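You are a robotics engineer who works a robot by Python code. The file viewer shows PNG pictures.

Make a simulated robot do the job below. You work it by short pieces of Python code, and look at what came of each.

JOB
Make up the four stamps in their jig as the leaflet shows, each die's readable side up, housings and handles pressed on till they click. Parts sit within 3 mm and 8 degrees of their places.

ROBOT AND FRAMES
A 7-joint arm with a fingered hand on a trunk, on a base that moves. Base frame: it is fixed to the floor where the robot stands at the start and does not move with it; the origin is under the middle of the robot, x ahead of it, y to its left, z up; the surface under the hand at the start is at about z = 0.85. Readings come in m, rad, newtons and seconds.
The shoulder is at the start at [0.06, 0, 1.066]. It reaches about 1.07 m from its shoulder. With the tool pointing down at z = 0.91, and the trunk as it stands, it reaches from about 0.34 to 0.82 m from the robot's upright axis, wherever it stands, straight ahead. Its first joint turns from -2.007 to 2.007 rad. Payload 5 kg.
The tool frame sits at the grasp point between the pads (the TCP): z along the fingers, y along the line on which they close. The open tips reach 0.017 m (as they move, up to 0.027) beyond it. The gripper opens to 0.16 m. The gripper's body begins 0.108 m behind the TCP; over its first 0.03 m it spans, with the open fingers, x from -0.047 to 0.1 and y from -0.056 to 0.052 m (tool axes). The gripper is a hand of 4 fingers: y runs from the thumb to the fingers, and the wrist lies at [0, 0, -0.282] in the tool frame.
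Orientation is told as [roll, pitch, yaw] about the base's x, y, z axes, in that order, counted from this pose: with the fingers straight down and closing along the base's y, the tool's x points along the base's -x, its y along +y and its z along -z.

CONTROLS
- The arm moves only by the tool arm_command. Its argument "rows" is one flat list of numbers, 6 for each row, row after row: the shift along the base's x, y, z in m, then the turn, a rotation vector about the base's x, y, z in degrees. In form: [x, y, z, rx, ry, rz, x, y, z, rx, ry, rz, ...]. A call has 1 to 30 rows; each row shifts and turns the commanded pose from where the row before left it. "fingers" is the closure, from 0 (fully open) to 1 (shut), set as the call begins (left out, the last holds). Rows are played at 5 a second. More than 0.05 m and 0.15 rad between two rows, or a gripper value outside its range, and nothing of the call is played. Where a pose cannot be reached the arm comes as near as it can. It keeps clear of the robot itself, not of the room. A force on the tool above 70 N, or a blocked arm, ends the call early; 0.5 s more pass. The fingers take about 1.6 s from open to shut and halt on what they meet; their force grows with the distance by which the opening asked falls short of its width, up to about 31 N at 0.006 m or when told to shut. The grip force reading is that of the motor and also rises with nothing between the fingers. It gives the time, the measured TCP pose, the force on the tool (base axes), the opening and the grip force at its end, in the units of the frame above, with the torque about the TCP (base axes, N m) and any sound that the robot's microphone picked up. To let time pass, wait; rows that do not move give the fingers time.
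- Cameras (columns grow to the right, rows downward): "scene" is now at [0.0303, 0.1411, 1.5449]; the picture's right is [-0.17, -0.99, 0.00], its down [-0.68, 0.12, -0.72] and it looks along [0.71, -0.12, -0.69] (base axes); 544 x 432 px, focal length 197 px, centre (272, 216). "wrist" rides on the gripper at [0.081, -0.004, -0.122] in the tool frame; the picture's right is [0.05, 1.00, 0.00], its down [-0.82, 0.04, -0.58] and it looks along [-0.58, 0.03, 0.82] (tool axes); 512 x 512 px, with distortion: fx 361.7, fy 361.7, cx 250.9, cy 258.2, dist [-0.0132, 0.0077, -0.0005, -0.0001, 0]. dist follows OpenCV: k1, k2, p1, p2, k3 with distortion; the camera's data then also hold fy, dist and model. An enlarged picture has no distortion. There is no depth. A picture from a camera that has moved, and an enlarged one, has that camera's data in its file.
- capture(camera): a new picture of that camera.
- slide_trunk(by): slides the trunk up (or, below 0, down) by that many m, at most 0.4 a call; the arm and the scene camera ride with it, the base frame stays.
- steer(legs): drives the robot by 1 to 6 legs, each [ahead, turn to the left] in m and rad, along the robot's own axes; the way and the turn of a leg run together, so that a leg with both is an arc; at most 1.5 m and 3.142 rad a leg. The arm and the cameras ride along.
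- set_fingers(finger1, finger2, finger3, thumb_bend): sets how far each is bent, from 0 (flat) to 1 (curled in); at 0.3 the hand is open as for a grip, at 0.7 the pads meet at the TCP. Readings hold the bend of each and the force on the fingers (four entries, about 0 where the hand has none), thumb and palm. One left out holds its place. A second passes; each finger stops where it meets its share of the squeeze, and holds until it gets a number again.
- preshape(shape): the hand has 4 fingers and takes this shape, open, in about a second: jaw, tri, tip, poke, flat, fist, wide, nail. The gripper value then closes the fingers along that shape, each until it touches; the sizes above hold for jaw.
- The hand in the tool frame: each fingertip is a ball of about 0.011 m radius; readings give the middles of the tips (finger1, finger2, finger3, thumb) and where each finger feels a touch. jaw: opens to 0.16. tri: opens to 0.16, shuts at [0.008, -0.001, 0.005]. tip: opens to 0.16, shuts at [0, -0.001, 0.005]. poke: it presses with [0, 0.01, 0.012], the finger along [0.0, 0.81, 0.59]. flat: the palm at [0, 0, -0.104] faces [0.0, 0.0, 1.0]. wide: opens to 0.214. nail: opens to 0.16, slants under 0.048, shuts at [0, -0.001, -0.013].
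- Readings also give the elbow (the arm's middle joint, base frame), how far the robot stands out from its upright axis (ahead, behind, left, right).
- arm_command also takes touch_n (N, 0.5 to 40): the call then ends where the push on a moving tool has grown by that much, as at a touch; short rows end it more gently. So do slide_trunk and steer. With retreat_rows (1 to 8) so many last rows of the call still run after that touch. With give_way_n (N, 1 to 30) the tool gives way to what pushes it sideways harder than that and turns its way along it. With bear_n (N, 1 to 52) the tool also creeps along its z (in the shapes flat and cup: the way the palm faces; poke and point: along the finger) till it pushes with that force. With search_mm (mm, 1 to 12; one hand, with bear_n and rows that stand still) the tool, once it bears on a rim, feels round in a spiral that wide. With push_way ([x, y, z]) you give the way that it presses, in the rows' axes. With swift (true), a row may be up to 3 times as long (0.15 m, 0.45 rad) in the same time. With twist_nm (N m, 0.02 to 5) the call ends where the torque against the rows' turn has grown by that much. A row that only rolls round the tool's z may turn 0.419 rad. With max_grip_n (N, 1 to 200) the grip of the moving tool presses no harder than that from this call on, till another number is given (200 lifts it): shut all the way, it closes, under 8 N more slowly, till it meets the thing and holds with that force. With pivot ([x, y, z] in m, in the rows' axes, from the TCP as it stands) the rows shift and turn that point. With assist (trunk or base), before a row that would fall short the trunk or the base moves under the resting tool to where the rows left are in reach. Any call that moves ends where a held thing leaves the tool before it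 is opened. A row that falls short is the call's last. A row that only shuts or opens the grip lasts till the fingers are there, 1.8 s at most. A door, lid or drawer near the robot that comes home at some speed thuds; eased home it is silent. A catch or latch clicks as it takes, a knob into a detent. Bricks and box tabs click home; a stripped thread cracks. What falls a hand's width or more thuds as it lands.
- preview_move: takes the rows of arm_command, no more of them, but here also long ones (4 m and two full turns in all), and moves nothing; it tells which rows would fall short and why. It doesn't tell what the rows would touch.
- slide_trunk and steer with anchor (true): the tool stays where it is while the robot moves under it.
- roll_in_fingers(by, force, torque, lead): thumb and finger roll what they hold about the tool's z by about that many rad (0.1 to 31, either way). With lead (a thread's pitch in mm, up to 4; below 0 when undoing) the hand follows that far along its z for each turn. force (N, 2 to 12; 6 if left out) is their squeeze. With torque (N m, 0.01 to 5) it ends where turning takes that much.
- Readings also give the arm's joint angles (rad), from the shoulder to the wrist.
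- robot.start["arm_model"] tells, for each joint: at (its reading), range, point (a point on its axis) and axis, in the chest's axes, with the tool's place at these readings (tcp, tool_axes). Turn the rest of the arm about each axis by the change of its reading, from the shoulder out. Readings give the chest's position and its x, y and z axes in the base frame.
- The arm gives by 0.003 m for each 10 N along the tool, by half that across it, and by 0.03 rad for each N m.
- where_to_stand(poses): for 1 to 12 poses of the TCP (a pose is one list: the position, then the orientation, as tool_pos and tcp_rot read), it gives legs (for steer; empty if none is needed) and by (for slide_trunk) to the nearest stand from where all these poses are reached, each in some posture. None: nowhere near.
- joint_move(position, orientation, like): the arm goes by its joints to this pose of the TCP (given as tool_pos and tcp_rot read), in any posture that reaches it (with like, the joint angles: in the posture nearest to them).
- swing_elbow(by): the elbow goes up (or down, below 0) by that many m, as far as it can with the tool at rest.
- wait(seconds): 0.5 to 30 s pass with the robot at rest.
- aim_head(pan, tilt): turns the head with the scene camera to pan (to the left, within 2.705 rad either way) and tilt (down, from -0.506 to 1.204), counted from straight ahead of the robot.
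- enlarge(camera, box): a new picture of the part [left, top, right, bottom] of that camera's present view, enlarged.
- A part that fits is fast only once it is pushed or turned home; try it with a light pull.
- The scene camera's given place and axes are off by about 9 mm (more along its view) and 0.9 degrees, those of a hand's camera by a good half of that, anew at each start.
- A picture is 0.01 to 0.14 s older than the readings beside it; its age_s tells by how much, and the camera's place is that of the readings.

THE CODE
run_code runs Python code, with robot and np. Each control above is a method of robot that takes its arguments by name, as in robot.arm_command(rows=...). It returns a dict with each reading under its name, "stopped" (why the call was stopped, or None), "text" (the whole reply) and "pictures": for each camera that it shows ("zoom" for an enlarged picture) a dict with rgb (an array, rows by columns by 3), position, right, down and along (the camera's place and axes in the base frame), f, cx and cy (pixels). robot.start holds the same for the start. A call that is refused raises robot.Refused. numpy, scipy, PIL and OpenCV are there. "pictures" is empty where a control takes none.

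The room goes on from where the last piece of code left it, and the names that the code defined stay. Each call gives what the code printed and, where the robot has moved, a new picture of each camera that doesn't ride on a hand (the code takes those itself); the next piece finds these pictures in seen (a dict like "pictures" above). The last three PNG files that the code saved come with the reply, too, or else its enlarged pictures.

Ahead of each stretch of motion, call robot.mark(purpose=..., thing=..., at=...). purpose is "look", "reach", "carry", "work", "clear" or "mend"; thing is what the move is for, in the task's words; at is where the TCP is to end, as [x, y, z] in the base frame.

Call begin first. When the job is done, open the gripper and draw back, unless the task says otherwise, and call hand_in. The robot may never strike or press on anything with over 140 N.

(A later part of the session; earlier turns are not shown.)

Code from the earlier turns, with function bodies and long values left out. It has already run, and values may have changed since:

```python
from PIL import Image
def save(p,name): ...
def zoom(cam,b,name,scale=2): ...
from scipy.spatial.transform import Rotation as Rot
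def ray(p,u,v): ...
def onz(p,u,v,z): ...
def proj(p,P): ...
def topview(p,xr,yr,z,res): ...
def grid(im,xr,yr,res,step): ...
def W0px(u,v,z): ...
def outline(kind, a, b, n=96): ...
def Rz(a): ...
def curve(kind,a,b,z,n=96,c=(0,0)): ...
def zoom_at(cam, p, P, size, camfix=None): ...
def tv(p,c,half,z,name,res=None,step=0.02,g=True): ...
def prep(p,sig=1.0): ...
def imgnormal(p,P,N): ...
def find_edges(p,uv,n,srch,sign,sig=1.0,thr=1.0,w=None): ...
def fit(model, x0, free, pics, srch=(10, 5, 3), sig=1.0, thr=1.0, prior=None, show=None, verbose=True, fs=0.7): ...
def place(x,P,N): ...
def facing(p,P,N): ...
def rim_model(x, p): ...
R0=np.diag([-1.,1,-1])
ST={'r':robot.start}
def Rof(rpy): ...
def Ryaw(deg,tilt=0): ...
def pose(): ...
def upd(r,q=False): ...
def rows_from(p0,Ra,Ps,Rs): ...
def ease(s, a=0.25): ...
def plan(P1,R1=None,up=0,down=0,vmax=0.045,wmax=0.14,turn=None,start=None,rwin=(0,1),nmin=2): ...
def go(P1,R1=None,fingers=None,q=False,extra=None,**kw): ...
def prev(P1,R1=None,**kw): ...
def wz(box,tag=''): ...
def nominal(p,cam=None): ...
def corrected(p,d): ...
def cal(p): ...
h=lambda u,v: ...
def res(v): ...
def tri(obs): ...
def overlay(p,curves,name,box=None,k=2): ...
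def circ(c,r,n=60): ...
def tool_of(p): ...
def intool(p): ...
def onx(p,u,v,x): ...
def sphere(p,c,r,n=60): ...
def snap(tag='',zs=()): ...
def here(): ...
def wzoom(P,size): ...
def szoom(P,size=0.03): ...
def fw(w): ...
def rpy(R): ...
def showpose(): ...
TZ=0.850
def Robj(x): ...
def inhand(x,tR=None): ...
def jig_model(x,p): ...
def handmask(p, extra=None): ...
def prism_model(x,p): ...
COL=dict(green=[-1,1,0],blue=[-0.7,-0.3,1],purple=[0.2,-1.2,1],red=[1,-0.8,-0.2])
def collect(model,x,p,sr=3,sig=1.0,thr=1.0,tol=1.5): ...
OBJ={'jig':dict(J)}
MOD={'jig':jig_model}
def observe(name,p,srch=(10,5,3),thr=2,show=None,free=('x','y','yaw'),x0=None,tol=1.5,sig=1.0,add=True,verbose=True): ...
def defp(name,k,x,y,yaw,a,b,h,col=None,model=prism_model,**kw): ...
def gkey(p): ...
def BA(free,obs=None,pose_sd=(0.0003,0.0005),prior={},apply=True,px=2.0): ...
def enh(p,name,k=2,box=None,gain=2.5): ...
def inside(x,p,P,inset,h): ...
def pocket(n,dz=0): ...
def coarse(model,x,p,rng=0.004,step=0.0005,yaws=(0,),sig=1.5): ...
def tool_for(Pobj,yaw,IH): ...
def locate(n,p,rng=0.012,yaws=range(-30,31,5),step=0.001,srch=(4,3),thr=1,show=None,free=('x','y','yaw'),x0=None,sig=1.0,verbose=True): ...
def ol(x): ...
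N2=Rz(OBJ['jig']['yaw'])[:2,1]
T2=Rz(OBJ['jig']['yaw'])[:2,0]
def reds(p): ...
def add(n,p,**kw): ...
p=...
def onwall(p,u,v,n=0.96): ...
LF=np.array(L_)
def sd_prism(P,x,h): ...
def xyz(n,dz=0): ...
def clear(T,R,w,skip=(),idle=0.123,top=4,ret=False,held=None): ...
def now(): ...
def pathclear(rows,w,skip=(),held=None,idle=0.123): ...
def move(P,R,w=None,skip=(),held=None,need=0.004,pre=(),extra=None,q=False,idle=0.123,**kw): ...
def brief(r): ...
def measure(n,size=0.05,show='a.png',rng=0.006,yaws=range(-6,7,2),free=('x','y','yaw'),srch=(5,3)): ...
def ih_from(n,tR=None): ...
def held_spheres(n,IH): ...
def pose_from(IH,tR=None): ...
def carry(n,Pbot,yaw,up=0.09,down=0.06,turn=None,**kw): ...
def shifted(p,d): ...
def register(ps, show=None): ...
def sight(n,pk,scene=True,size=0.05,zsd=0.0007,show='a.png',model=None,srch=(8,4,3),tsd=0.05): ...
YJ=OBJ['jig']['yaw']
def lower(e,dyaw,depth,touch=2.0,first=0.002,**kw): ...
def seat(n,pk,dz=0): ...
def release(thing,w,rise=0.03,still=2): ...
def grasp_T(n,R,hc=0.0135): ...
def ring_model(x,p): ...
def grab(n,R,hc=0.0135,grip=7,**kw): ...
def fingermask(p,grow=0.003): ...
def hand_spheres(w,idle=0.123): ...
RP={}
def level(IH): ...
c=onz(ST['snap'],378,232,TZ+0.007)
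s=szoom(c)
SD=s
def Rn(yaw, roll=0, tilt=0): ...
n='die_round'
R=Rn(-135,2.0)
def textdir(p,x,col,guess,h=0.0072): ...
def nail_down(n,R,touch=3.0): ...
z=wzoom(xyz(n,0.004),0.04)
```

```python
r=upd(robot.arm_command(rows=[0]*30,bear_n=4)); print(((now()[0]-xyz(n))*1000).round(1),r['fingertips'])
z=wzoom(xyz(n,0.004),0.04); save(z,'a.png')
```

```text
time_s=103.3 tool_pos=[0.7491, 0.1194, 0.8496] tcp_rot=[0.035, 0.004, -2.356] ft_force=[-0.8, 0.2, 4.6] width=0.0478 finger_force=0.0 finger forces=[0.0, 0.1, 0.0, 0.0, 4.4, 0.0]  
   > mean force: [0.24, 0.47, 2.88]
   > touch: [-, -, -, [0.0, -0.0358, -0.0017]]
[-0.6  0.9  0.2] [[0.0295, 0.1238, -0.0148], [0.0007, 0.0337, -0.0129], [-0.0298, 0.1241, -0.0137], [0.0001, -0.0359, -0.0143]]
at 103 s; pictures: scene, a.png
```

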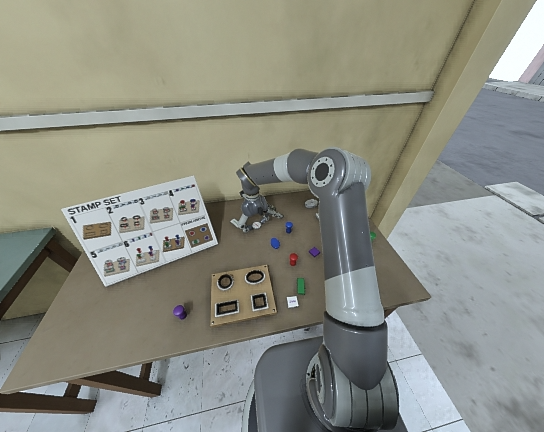

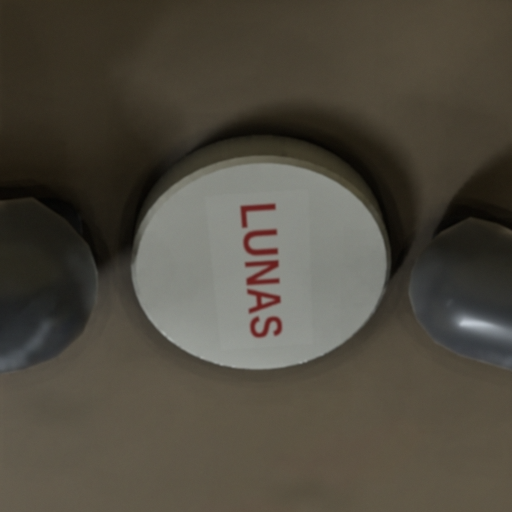

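```python
r=upd(robot.arm_command(rows=[0]*30,fingers=1.0,max_grip_n=9,bear_n=3)); print(((now()[0]-xyz(n))*1000).round(1),r['fingertips'],r['tcp_rot'])
z=wzoom(xyz(n,0.004),0.035); enh(z,'a.png',gain=1.5); s=szoom(xyz(n)); enh(s,'b.png',k=4,box=(150,110,400,320),gain=1.3)
```

```text
time_s=105.2 tool_pos=[0.7497, 0.1177, 0.8487] tcp_rot=[0.043, 0.001, -2.357] ft_force=[-0.8, 0.1, 4.6] width=0.0332 finger_force=5.0 finger forces=[0.9, 2.8, 1.2, 0.1, 4.5, 0.0]  
   > mean force: [-0.38, 0.06, 2.61]
   > touch: [[0.0297, 0.111, 0.0054], [0.0016, 0.0179, -0.0067], [-0.0292, 0.1112, 0.0041], [-0.0004, -0.0232, -0.0072]]
[-0.5 -0.4 -0.7] [[0.0301, 0.1112, -0.0055], [0.0003, 0.0251, -0.0113], [-0.0294, 0.1109, -0.0048], [-0.0004, -0.0308, -0.0141]] [0.043, 0.001, -2.357]
at 105 s; pictures: scene, a.png, b.png
```

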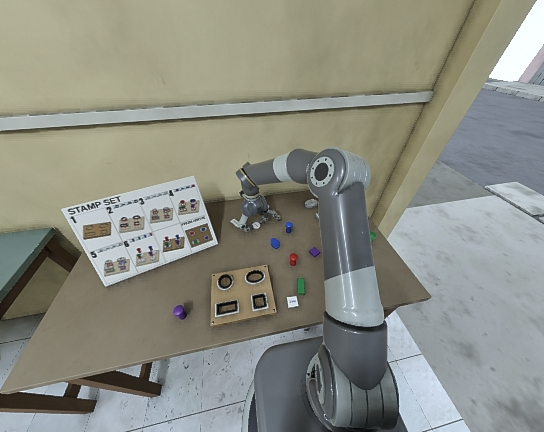

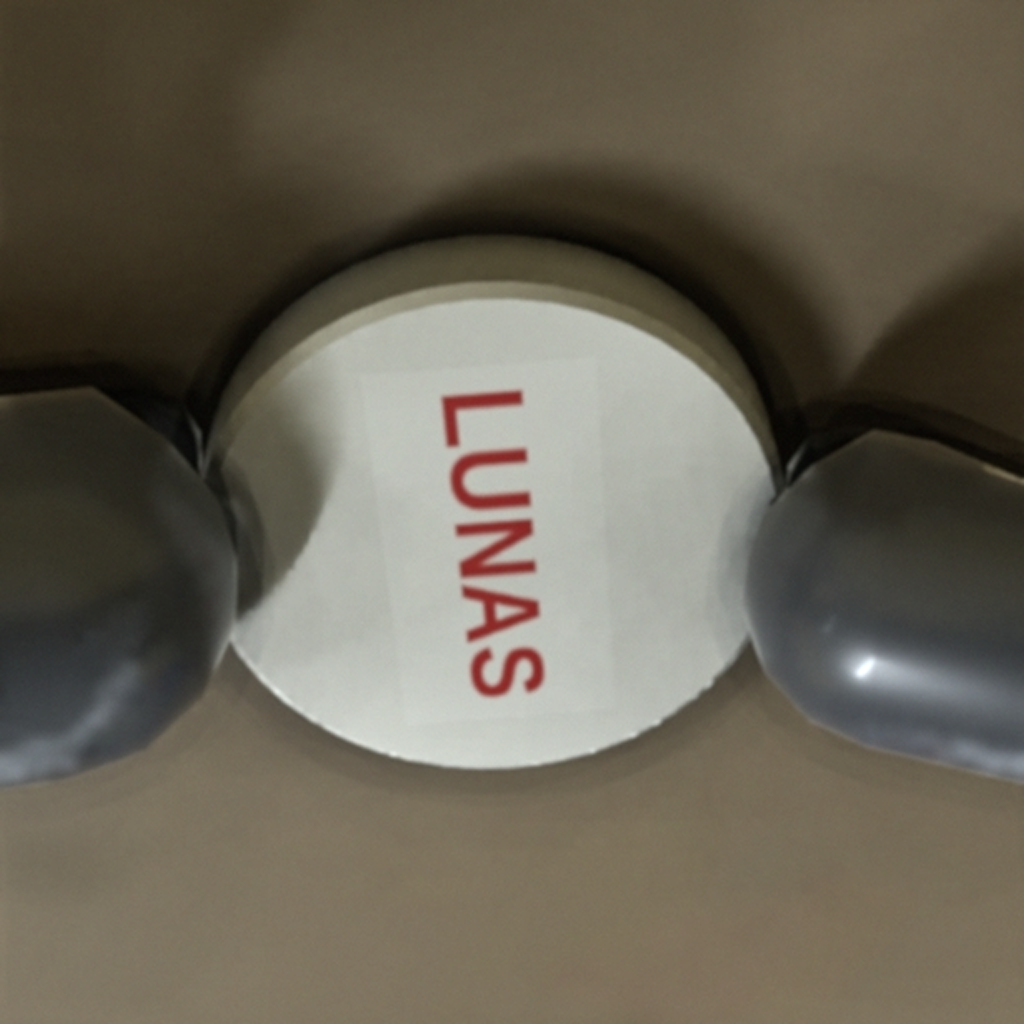

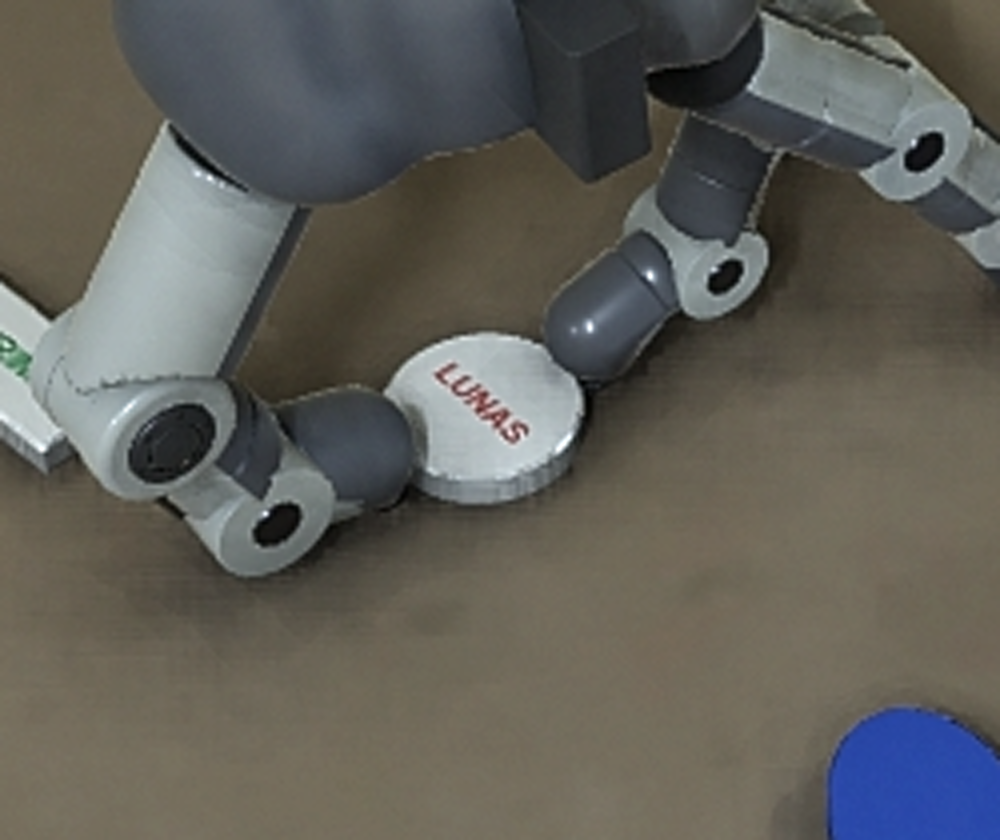

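```python
robot.mark(purpose='carry',thing='round die',at=(RP['round']+[0,0,0.014]).tolist())
o,Ro=ih_from(n); ST['IH']=(o,Ro); print('IH',(o*1000).round(1))
def track(n,show=None):
    x0=dict(OBJ[n],**pose_from(ST['IH'],here())); z=fingermask(wzoom([x0['x'],x0['y'],x0['z']+0.004],max(0.04,OBJ[n]['a']+0.015)),0.002)
    fr=['x','y','z','rx','ry']+(['yaw'] if x0['k']=='r' or abs(x0['a']-x0['b'])>0.001 else [])
    y=fit(MOD[n],x0,fr,[z],srch=(15,8,4),thr=1,show=show,verbose=False); ST['IH']=inhand(y); ST['z']=z; return y
track(n)
r=upd(robot.arm_command(rows=[0,0,0.003,0,0,0, 0,0,0.005,0,0,0, 0,0,0.004,0,0,0])); print(r['fingertips']); track(n)
for i in range(2):
    r=upd(robot.wait(seconds=1.5)); print(r['fingertips']); y=track(n,'b.png')
enh(ST['z'],'a.png',gain=1.5)
```

```text
IH [ 0.7  0.1 -0.7]
in hand [-0.2 -1.7 -0.7] rot [-2.6  0.2  5.9]
time_s=106.1 tool_pos=[0.7498, 0.1175, 0.8595] tcp_rot=[0.039, 0.001, -2.356] ft_force=[-0.1, -0.1, -0.4] width=0.0328 finger_force=4.8 finger forces=[0.0, 2.8, 0.1, 0.0, 2.8, 0.0]  
   > touch: [-, [0.0027, 0.017, -0.0047], -, [-0.0015, -0.0214, -0.0079]]
[[0.0298, 0.1105, -0.0041], [0.0003, 0.0251, -0.0113], [-0.0303, 0.1093, -0.0042], [0.0, -0.0293, -0.0146]]
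in hand [-0.4 -1.8  0.8] rot [-2.   1.7  5.8]
time_s=107.6 tool_pos=[0.7499, 0.1177, 0.8592] tcp_rot=[0.039, 0.001, -2.356] ft_force=[-0.7, -0.5, -0.1] width=0.0328 finger_force=4.6 finger forces=[0.0, 2.9, 0.0, 0.0, 2.6, 0.0]  
   > mean force: [0.06, -0.08, -0.13]
   > touch: [-, [0.0022, 0.0172, -0.004], -, [-0.0019, -0.0213, -0.0083]]
[[0.0298, 0.1105, -0.0041], [0.0003, 0.0251, -0.0113], [-0.0303, 0.1093, -0.0042], [0.0, -0.0293, -0.0146]]
in hand [-0.5 -1.8  0.8] rot [-2.2  1.7  5.8]
time_s=109.1 tool_pos=[0.7499, 0.1177, 0.8592] tcp_rot=[0.039, 0.001, -2.356] ft_force=[0.2, 0.0, -0.5] width=0.0328 finger_force=4.8 finger forces=[0.0, 2.8, 0.0, 0.1, 2.6, 0.0]  
   > mean force: [-0.01, -0.05, 0.0]
   > touch: [-, [0.0023, 0.0182, -0.0041], -, [-0.0018, -0.0205, -0.0086]]
[[0.0298, 0.1105, -0.0041], [0.0003, 0.0251, -0.0113], [-0.0303, 0.1093, -0.0042], [0.0, -0.0293, -0.0146]]
in hand [-0.5 -1.8  0.9] rot [-2.2  1.7  5.8]
at 109 s; pictures: scene, b.png, a.png
```

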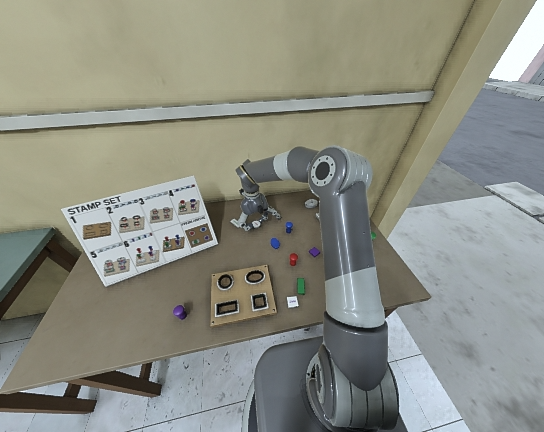

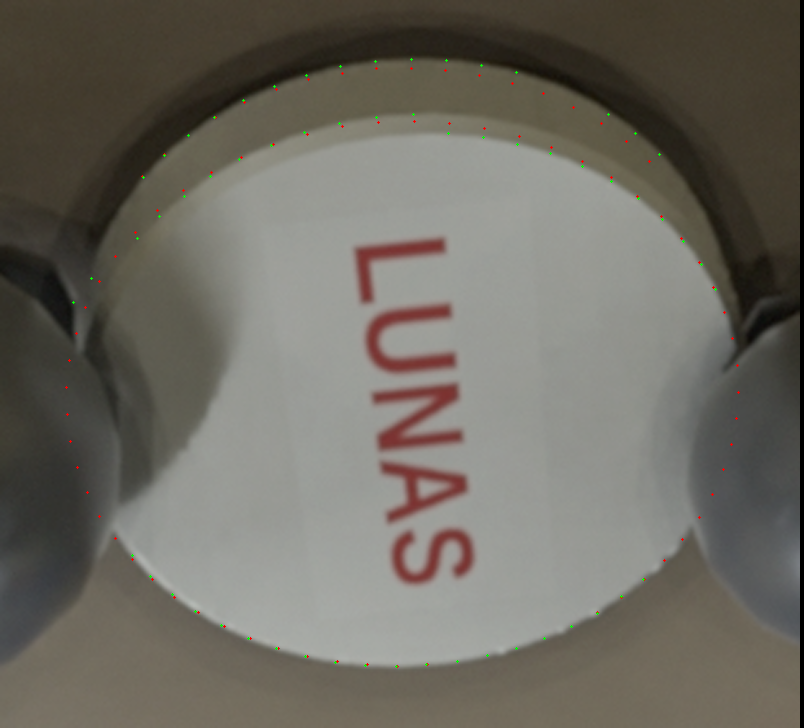

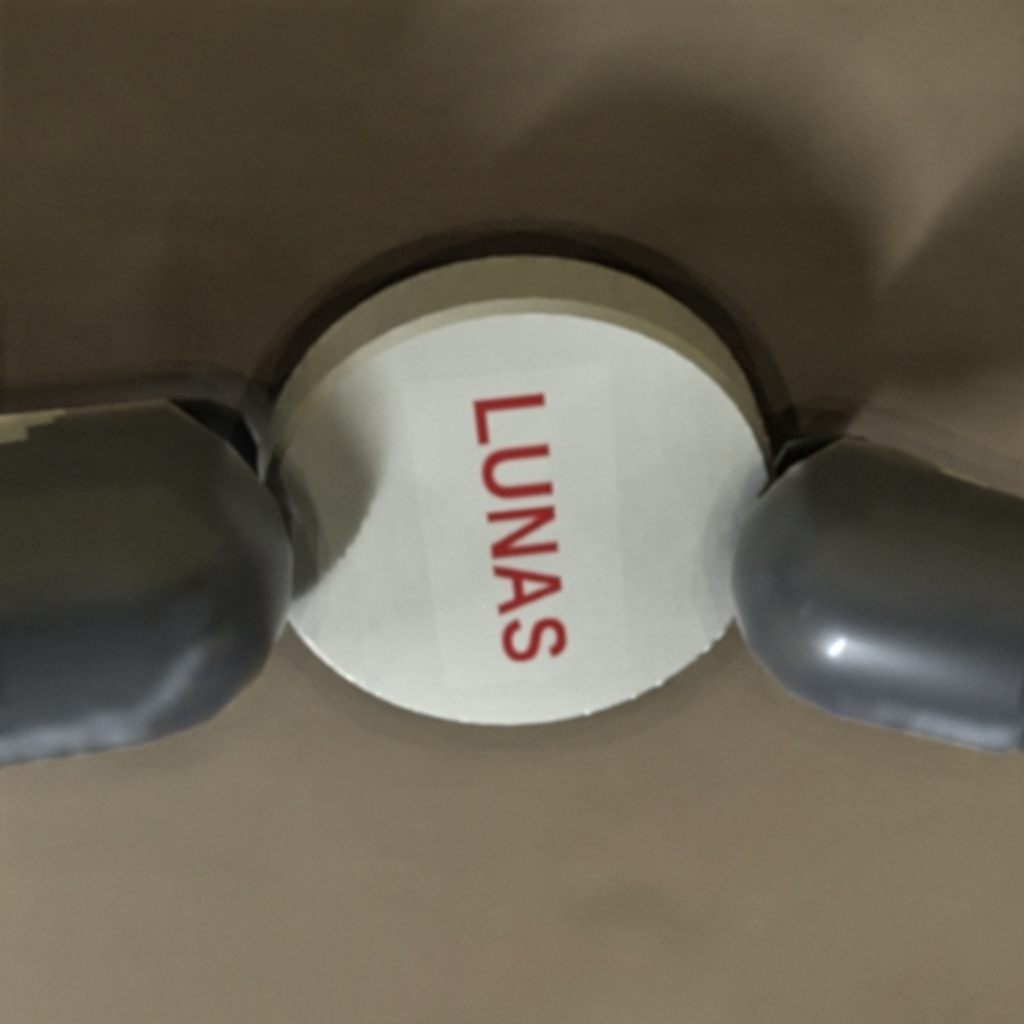

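```python
y['yaw']=textdir(ST['z'],y,COL['red'],-127); print(np.degrees(y['yaw'])); o,Ro=inhand(y); ST['IH']=(o,Ro)
def keep_tilt(IH,tR=None):
    # pretend the part is level now, so that only the yaw changes on the way
    t,R=tR or here(); Rw=R@IH[1]; return IH[0],R.T@Rz(np.arctan2(Rw[1,0],Rw[0,0]))
pk=RP['round']
T,R=tool_for(pk+[0,0,0.0185],YJ,keep_tilt(ST['IH'])); print(np.degrees(rpy(R)))
r=move(T,R,skip=[n],held=held_spheres(n,ST['IH']),up=0.025,down=0.012,need=0.002,vmax=0.025,wmax=0.08)
print(ST['r']['fingertips'])
if not r['stopped']:
    e,dyaw,y=sight(n,pk,size=0.04,zsd=0.001); save(ST['snap'],'b.png')
```

```text
-127.74999999999999
in hand [-0.5 -1.8  0.9] rot [-2.1  1.7  7.2]
[  2.18707206   0.03732778 -76.13110774]
17 rows, path clear: ring_round 4, jig 18, ring_rect 24
time_s=112.8 tool_pos=[0.4416, 0.1638, 0.8877] tcp_rot=[0.04, 0.002, -1.334] ft_force=[-0.1, -0.2, 0.2] width=0.0298 finger_force=8.5 finger forces=[0.0, 7.5, 0.0, 0.0, 7.2, 0.1]  
   > touch: [-, [0.002, 0.019, -0.0021], -, [-0.0006, -0.0211, -0.0041]]
[[0.0303, 0.0958, 0.004], [0.0, 0.0243, -0.0107], [-0.0307, 0.0949, 0.0039], [-0.0004, -0.0293, -0.014]]
register mm [-0.2 -0.2  0.4] n 222 med 0.33 | read-cam [0.3 1.2 0.7]
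{'x': 0.44, 'y': 0.1629, 'z': 0.8865, 'rx': 0.0237, 'ry': 0.0653} n 62 med 0.3 inl 0.98
{'x': 0.44, 'y': 0.1628, 'z': 0.8864, 'rx': 0.0212, 'ry': 0.0662} n 95 med 0.4 inl 0.99
in hand [ 0.7 -1.   0.9] rot [-5.4  2.6  7.1]
to go mm [ 1.5 -1.9] yaw 0.2 tilt [1.2 3.8] bottom over floor 19.8
at 113 s; pictures: scene, a.png, b.png
```

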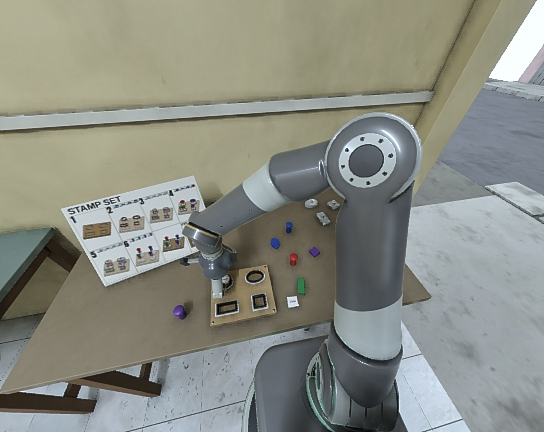

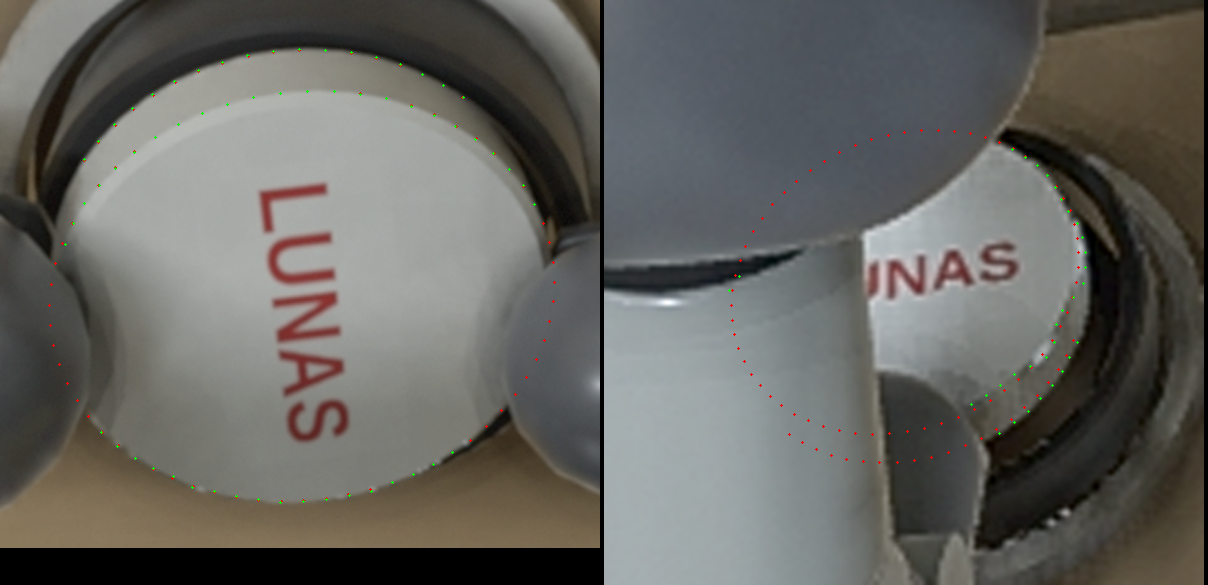

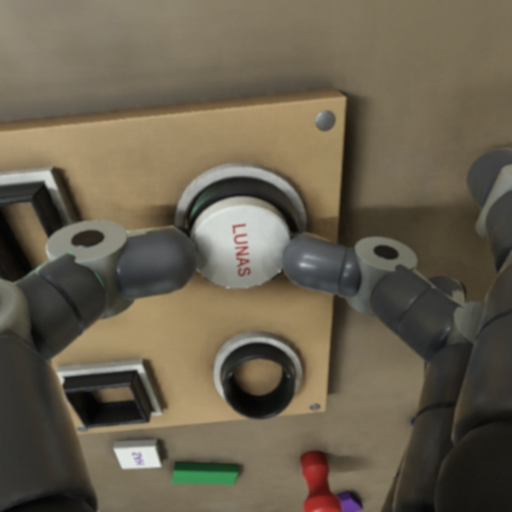

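```python
yt=textdir(ST['pics'][0],y,COL['red'],-69); print('text',np.degrees(yt)); dyaw=YJ-yt
r=lower(e,dyaw,0.009,touch=2.0,first=0.001)
e,dyaw,y=sight(n,pk,size=0.04,zsd=0.001)
```

```text
text -69.0
time_s=114.2 tool_pos=[0.4435, 0.1614, 0.8811] tcp_rot=[0.037, 0.001, -1.324] ft_force=[-0.4, -0.6, 1.5] width=0.0298 finger_force=9.3 finger forces=[0.1, 7.5, 0.1, 0.0, 8.3, 0.0] STOP: stopped in row 5: the force on the tool changed by as much as was aske
   > touch: [-, [0.0015, 0.0186, -0.0025], -, [-0.0018, -0.0214, -0.0059]]
part at {'x': 0.4427, 'y': 0.1609, 'z': 0.8806, 'yaw': -1.2, 'rx': 0.0201, 'ry': 0.0695}
register mm [-1.   0.6 -0.5] n 209 med 0.26 | read-cam [-0.6  1.8 -0.9]
{'x': 0.4421, 'y': 0.1606, 'z': 0.8807, 'rx': 0.0174, 'ry': 0.0717} n 59 med 0.19 inl 0.95
{'x': 0.4421, 'y': 0.1605, 'z': 0.8806, 'rx': 0.0151, 'ry': 0.0725} n 90 med 0.27 inl 0.97
in hand [ 0.5 -0.9  1. ] rot [-5.6  2.4  7. ]
to go mm [-0.7  0.3] yaw -0.2 tilt [0.9 4.2] bottom over floor 14.0
at 114 s; pictures: scene, a.png
```

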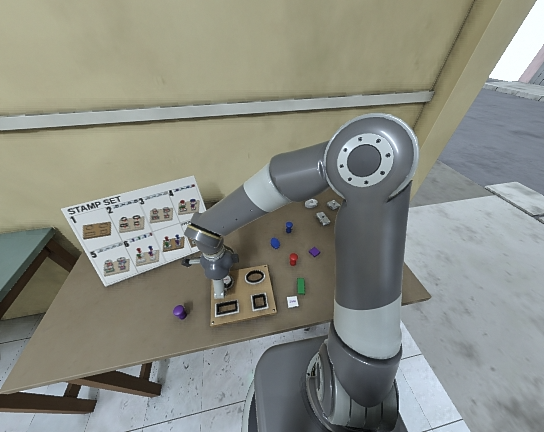

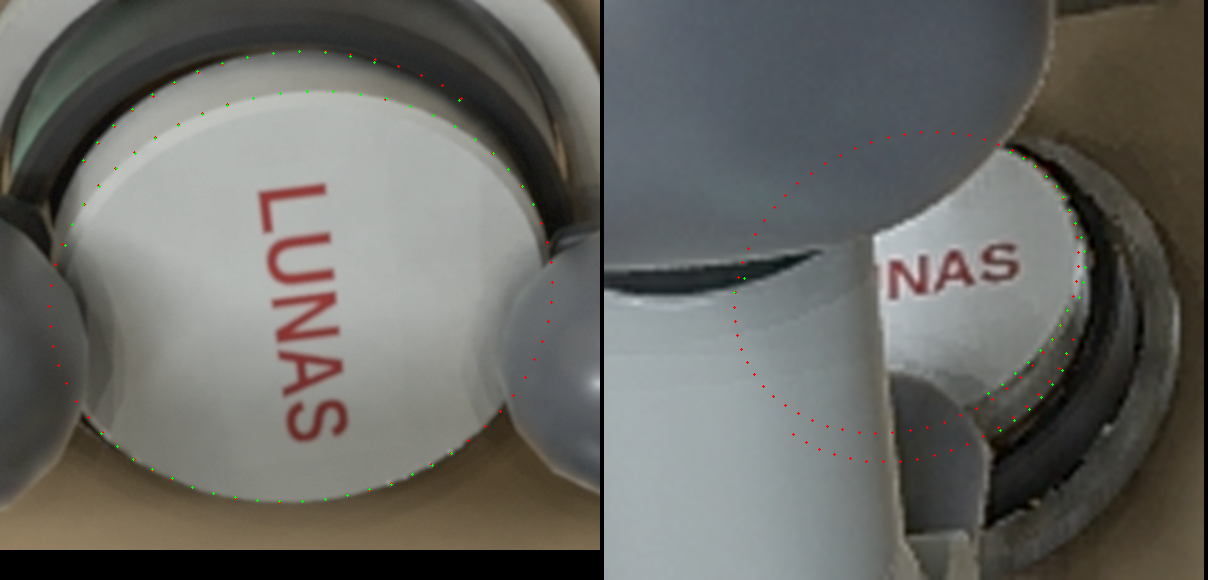

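```python
r=upd(robot.arm_command(rows=[-0.0007,0.0003,0.0003,0,0,0]))
robot.mark(purpose='clear',thing='round die',at=(pk+[0,0,0.04]).tolist())
r=upd(robot.arm_command(rows=[0]*6,fingers=fw(0.047))); print(r['fingertips'])
z=wzoom(pk+[0,0,0.01],0.045); enh(z,'a.png',gain=1.3)
```

```text
time_s=114.8 tool_pos=[0.443, 0.1615, 0.8815] tcp_rot=[0.037, 0.001, -1.324] ft_force=[-0.8, 0.2, -0.2] width=0.0297 finger_force=8.3 finger forces=[0.1, 7.4, 0.0, 0.0, 7.3, 0.0]  
   > touch: [-, [0.0026, 0.0181, -0.0025], -, [-0.0013, -0.02, -0.0043]]
time_s=116.1 tool_pos=[0.443, 0.1616, 0.8815] tcp_rot=[0.037, 0.001, -1.324] ft_force=[0.3, -0.1, -0.3] width=0.0486 finger_force=0.1 finger forces=[0.0, 0.0, 0.0, 0.1, 0.0, 0.0]  
   > mean force: [-0.13, 0.09, -0.18]
[[0.0297, 0.1221, -0.0131], [-0.0008, 0.0342, -0.0116], [-0.0298, 0.1237, -0.0132], [0.0004, -0.0372, -0.0127]]
at 116 s; pictures: scene, a.png
```

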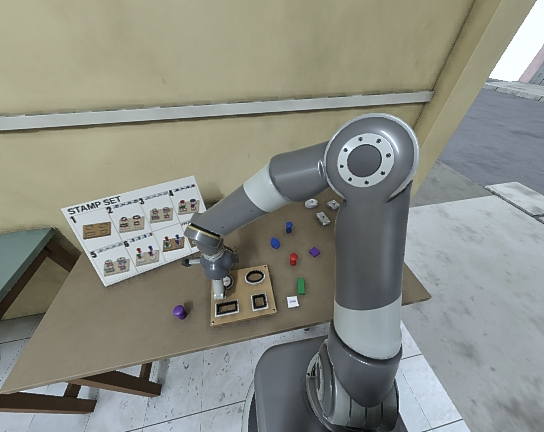

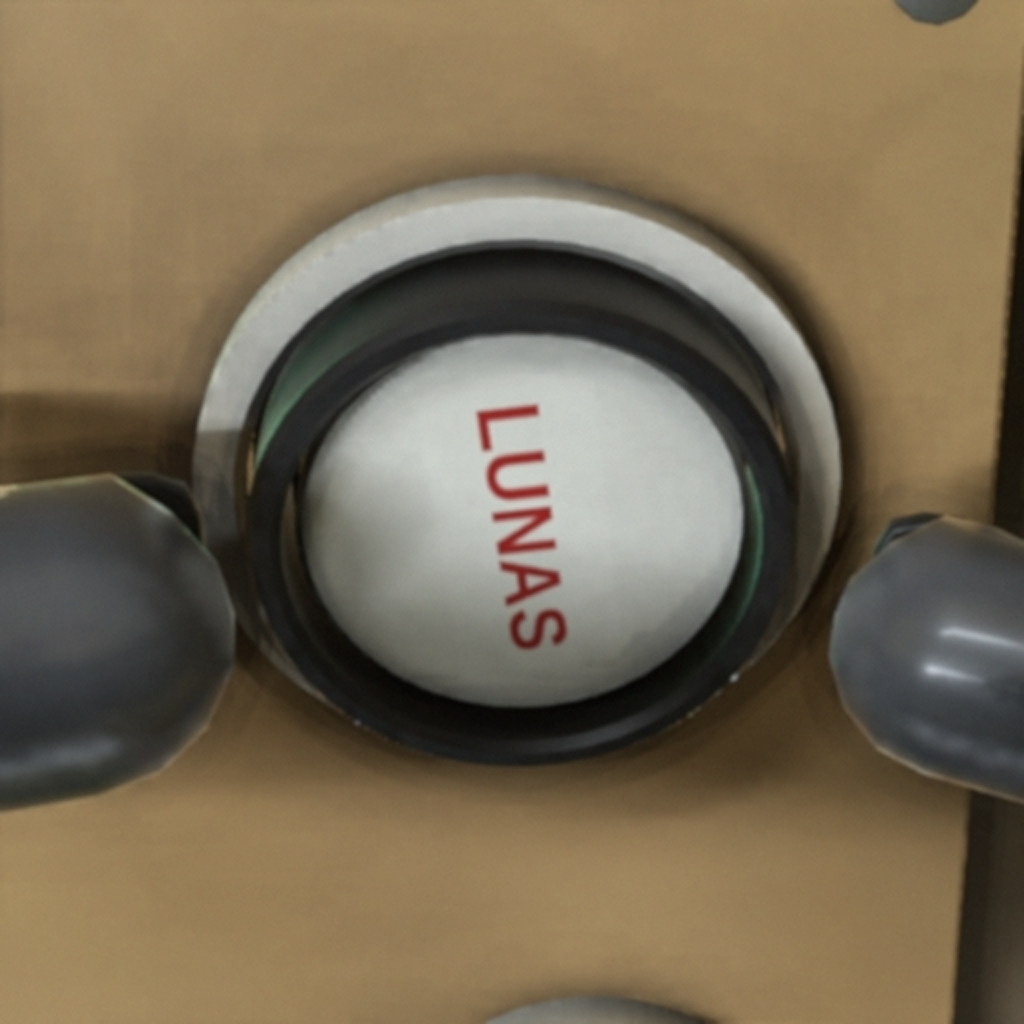

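```python
OBJ['die_round'].update(x=pk[0],y=pk[1],z=pk[2]+0.002,yaw=YJ)
yy=fit(lambda x,p:[(*place(x,*curve('e',0.019,0.019,0.0,64)),-1,facing(p,*place(x,*curve('e',0.019,0.019,0.0,64)))<0.1)],dict(x=pk[0],y=pk[1],z=0.876,yaw=0),['x','y','z'],[fingermask(z)],srch=(10,4))
n='die_oval'; OBJ[n].update(a=0.028,b=0.018,h=0.0062); OBJ[n]['yaw']+=np.pi; print(np.degrees(OBJ[n]['yaw']))
for roll in (2,1):
    R=Rn(np.degrees(OBJ[n]['yaw']),roll); clear(xyz(n,-0.001),R,0.047,skip=[n]); prev(xyz(n,0.022),R,up=0.04,down=0.05,turn=-145)
```

```text
{'x': 0.4398, 'y': 0.1645, 'z': 0.8813} n 35 med 1.55 inl 0.46
139.19667818513915
clear: wall 6, die_rect 67, pad_oval 94, handle blue 96
20 rows every row is in reach
fingertips at the last pose, as now bent (base frame): [[0.802, 0.074, 0.889], [0.837, 0.16, 0.885], [0.756, 0.112, 0.889], [0.884, 0.214, 0.884]]
clear: wall 7, die_rect 66, pad_oval 93, handle blue 96
20 rows every row is in reach
fingertips at the last pose, as now bent (base frame): [[0.802, 0.074, 0.887], [0.837, 0.16, 0.884], [0.756, 0.112, 0.887], [0.884, 0.213, 0.885]]
at 116 s; pictures: scene
```

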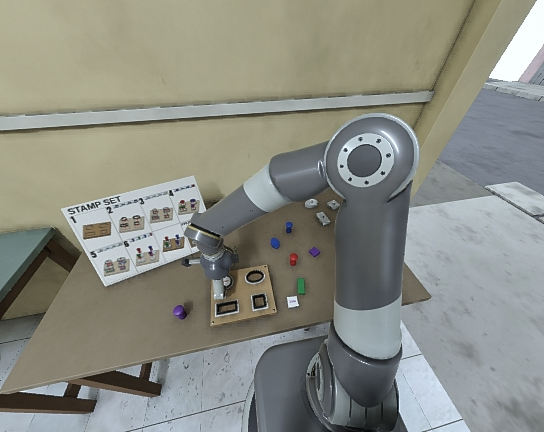

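```python
R=Rn(np.degrees(OBJ[n]['yaw']),2)
robot.mark(purpose='reach',thing='oval die',at=xyz(n,0.0).tolist())
move(xyz(n,0.024),R,up=0.05,down=0.05,turn=-145,pre=[0,0,0.004,0,0,0],rwin=(0.03,0.92))
measure(n); save(ST['snap'],'b.png'); print(reds(ST['snap']))
Sj=szoom([0.42,0.09,0.87],0.1); Image.fromarray(Sj['rgb']).resize((1088,864),Image.LANCZOS).save('c.png')
```

```text
22 rows, path clear: wall 5, ring_round 7, die_round 13
time_s=121.0 tool_pos=[0.8585, 0.1841, 0.8725] tcp_rot=[0.042, -0.003, 2.429] ft_force=[0.1, -1.0, 0.2] width=0.0486 finger_force=0.0 finger forces=[0.0, 0.0, 0.0, 0.0, 0.0, 0.0]  
die_oval {'x': 0.8588, 'y': 0.1848, 'yaw': 2.4172} n 71 med 0.14 inl 1.0
  shift mm [-0.7 -1.2] deg -0.7
[]
at 121 s; pictures: scene, a.png, b.png, c.png
```

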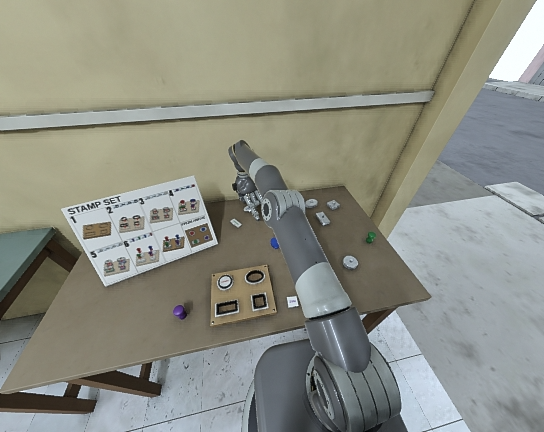

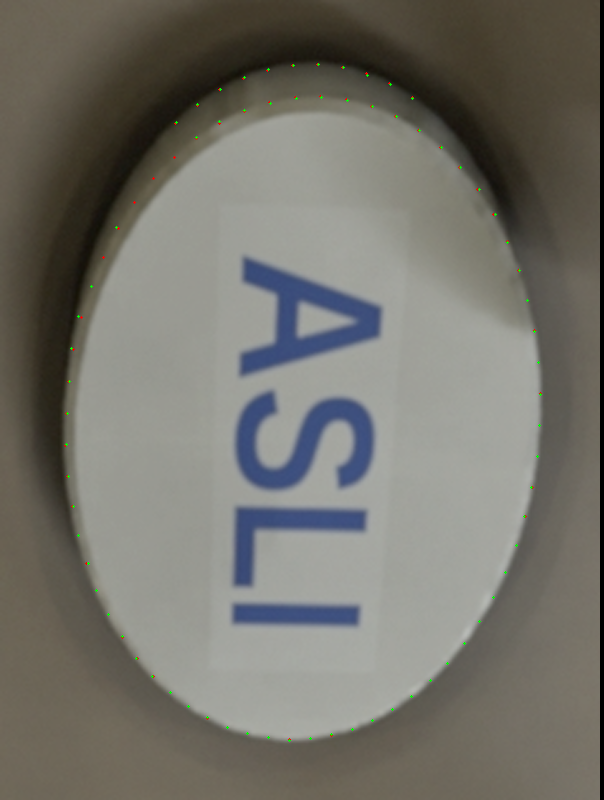

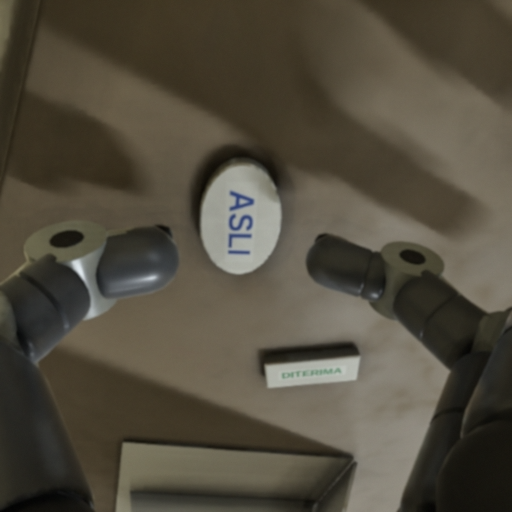

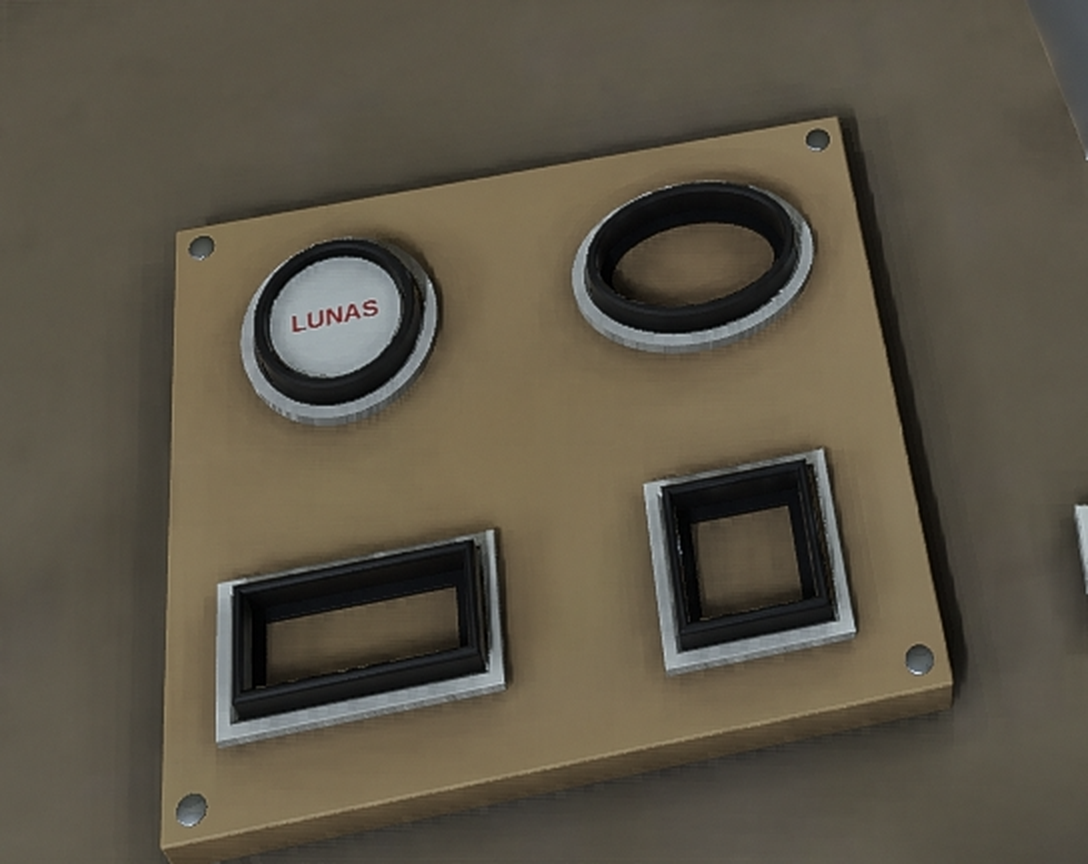

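```python
robot.mark(purpose='look',thing='red pad',at=[0.815,0.205,0.965])
move([0.815,0.205,0.965],Rn(122,0),up=0.03)
p=snap('behind leaflet'); print(reds(p)); enh(p,'a.png',gain=1.6)
BL=cal(wz([90,280,322,512])); enh(BL,'b.png',gain=2.0)
```

```text
4 rows, path clear: wall -2, die_oval 26, die_rect 76
Traceback (most recent call last):
  File "code73", line 2, in <module>
    move([0.815,0.205,0.965],Rn(122,0),up=0.03)
    ~~~~^^^^^^^^^^^^^^^^^^^^^^^^^^^^^^^^^^^^^^^
  File "code37", line 35, in move
    if c<need: raise RuntimeError('too close')
               ^^^^^^^^^^^^^^^^^^^^^^^^^^^^^^^
RuntimeError: too close
at 121 s; pictures: none, as the robot has not moved
```

```python
move([0.81,0.20,0.965],Rn(122,0),rwin=(0.25,1))
p=snap('behind leaflet'); print(reds(p)); enh(p,'a.png',gain=1.6)
BL=cal(wz([90,280,322,512])); enh(BL,'b.png',gain=2.0)
```

```text
4 rows, path clear: wall 4, die_oval 25, die_rect 77
Traceback (most recent call last):
  File "code74", line 1, in <module>
    move([0.81,0.20,0.965],Rn(122,0),rwin=(0.25,1))
    ~~~~^^^^^^^^^^^^^^^^^^^^^^^^^^^^^^^^^^^^^^^^^^^
  File "code37", line 35, in move
    if c<need: raise RuntimeError('too close')
               ^^^^^^^^^^^^^^^^^^^^^^^^^^^^^^^
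RuntimeError: too close
at 121 s; pictures: none, as the robot has not moved
```

```python
_clear=clear
def clear(T,R,w,skip=(),idle=0.123,top=4,ret=False,held=None):
    o=sorted([(n_,d+(0.004 if n_=='wall' else 0)) for n_,d in _clear(T,R,w,skip,idle,ret=True,held=held)],key=lambda k:k[1])
    if ret: return o
    print('clear:',', '.join(f'{n} {d*1000:.0f}' for n,d in o[:top]))
move([0.81,0.20,0.965],Rn(122,0),rwin=(0.25,1))
p=snap('behind leaflet'); print(reds(p)); enh(p,'a.png',gain=1.6)
BL=cal(wz([90,280,322,512])); enh(BL,'b.png',gain=2.0)
```

```text
4 rows, path clear: wall 8, die_oval 25, die_rect 77
time_s=122.2 tool_pos=[0.8107, 0.2024, 0.9656] tcp_rot=[0.0, 0.0, 2.123] ft_force=[0.4, 0.2, 0.5] width=0.0486 finger_force=0.1 finger forces=[0.1, 0.0, 0.0, 0.0, 0.0, 0.1]  
[(1045, [0.8, 0.44])]
at 122 s; pictures: scene, a.png, b.png
```

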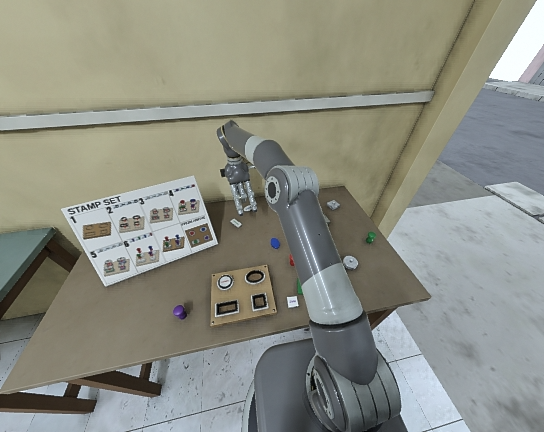

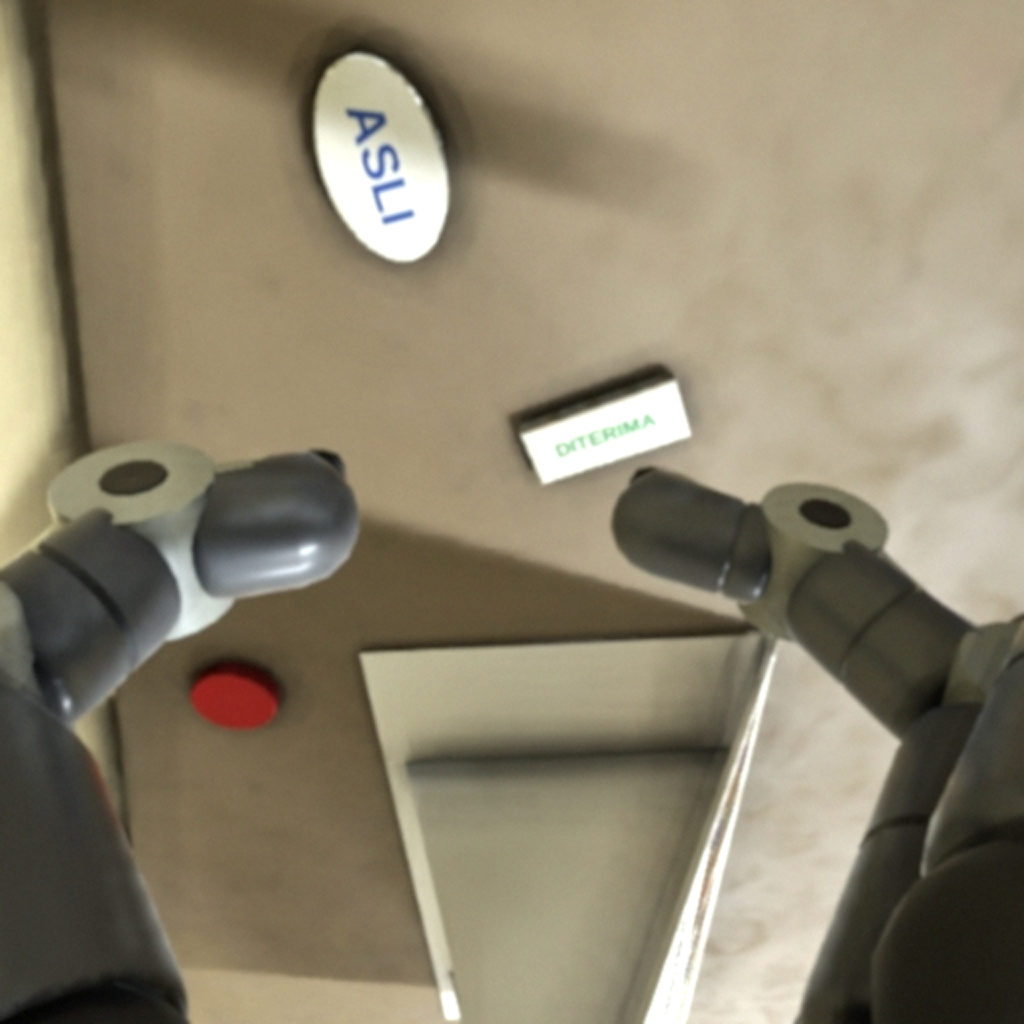

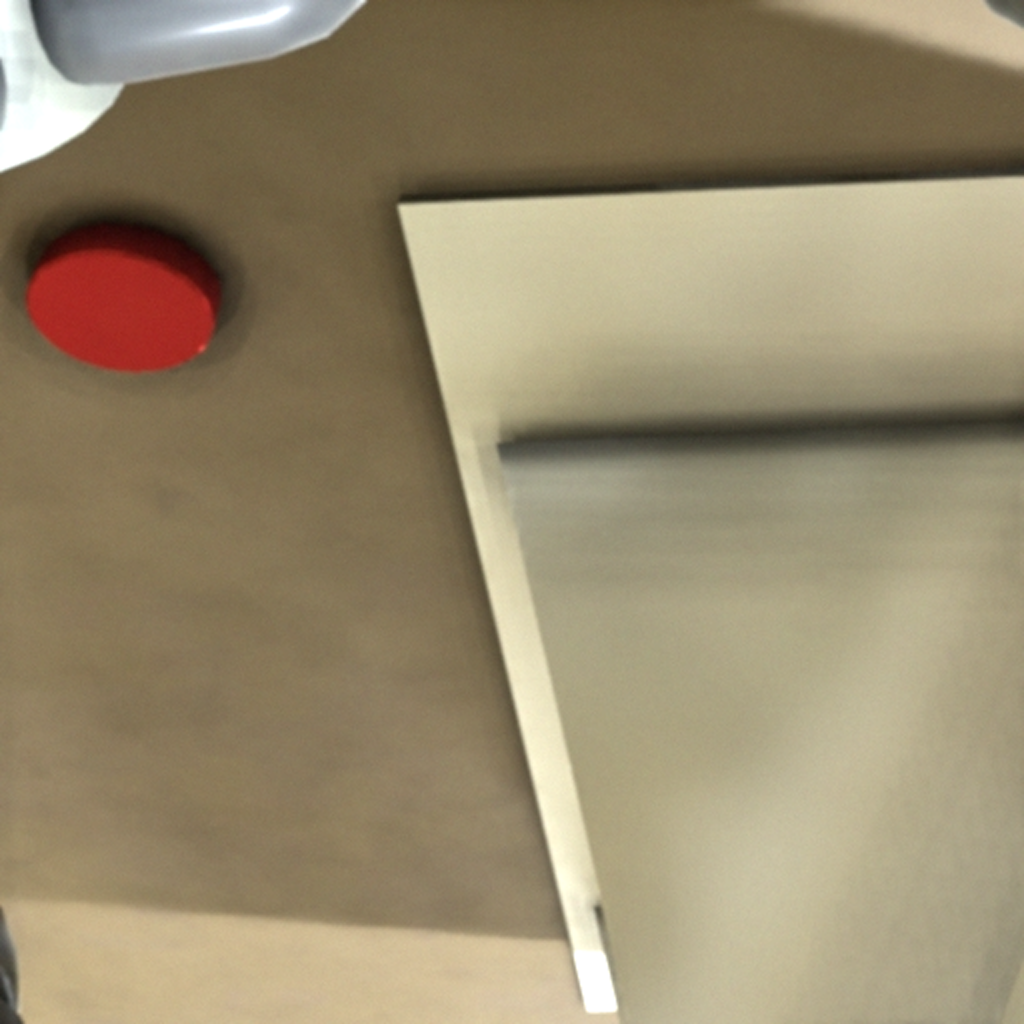

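```python
LK=p
c=onz(BL,122/2,305/2,TZ+0.008); print(c)
defp('pad_round','e',c[0],c[1],0,0.0196,0.0196,0.0076,COL['red'])
PRz=wzoom(c,0.04); y=locate('pad_round',PRz,rng=0.005,step=0.0005); y2=observe('pad_round',PRz,x0=y,free=('x','y','a','b','h'),add=False,srch=(3,)); OBJ['pad_round']=y
print('n,t',xyz('pad_round')[:2]@N2,xyz('pad_round')[:2]@T2)
def nt(P): return np.array([P[:2]@N2,P[:2]@T2,P[2]]).round(3)
for nm,(u,v,z) in dict(base_back_right=(398/2,206/2,TZ+0.004),base_back_left=(588/2,1008/2,TZ+0.004),block_back=(498/2,445/2,TZ+0.004)).items():
    P=onz(BL,u,v,z); print(nm,P.round(3),nt(P))
for nm,(u,v,z) in dict(base_front=(765/2,632/2,TZ+0.004),leaf_corner=(778/2,648/2,TZ),wall1=(80/2,400/2,TZ),wall2=(128/2,820/2,TZ)).items():
    P=onz(LK,u,v,z); print(nm,P.round(3),nt(P))
print([nt(P) for P in LF])
LKz=cal(wz([200,280,432,512])); enh(LKz,'a.png',gain=1.2)
y=locate('die_rect',wzoom(xyz('die_rect'),0.05),rng=0.004); OBJ['die_rect'].update(x=y['x'],y=y['y'],yaw=y['yaw']-np.pi,h=0.0062)
n='die_oval'; R=Rn(np.degrees(OBJ[n]['yaw']),2)
robot.mark(purpose='reach',thing='oval die',at=xyz(n,0.0).tolist())
move(xyz(n,0.012),R,w=0.044,down=0.04,rwin=(0,0.7),skip=[n],vmax=0.035)
measure(n,show='b.png')
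```

```text
[0.80371842 0.42670722 0.858     ]
pad_round {'x': 0.8028, 'y': 0.4298} n 62 med 1.01 inl 0.65
pad_round {'x': 0.8029, 'y': 0.43, 'a': 0.0198, 'b': 0.0198, 'h': 0.0076} n 62 med 0.21 inl 1.0
n,t 0.9035323926763711 -0.11345300984211097
base_back_right [0.767 0.371 0.854] [ 0.849 -0.071  0.854]
base_back_left [0.515 0.699 0.854] [ 0.732 -0.468  0.854]
block_back [0.709 0.43  0.854] [ 0.816 -0.147  0.854]
base_front [0.621 0.256 0.854] [ 0.672 -0.017  0.854]
leaf_corner [0.604 0.263 0.85 ] [ 0.658 -0.028  0.85 ]
wall1 [0.911 0.315 0.85 ] [0.963 0.033 0.85 ]
wall2 [0.812 0.57  0.85 ] [ 0.962 -0.241  0.85 ]
[array([ 0.55 , -0.426,  0.856]), array([ 0.676, -0.025,  0.845]), array([ 0.822, -0.067,  1.106]), array([ 0.695, -0.466,  1.115])]
die_rect {'x': 0.7469, 'y': 0.2172, 'yaw': 0.9725} n 78 med 0.86 inl 0.64
5 rows, path clear: wall 5, die_rect 68, leaflet 90
time_s=123.8 tool_pos=[0.8579, 0.1839, 0.8625] tcp_rot=[0.033, -0.004, 2.418] ft_force=[-0.1, 0.6, -0.6] width=0.0428 finger_force=0.0 finger forces=[0.0, 0.1, 0.0, 0.0, 0.1, 0.0]  
die_oval {'x': 0.8583, 'y': 0.1841, 'yaw': 2.4229} n 71 med 0.37 inl 0.86
  shift mm [ 0.1 -0.2] deg 0.3
at 124 s; pictures: scene, a.png, b.png
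```

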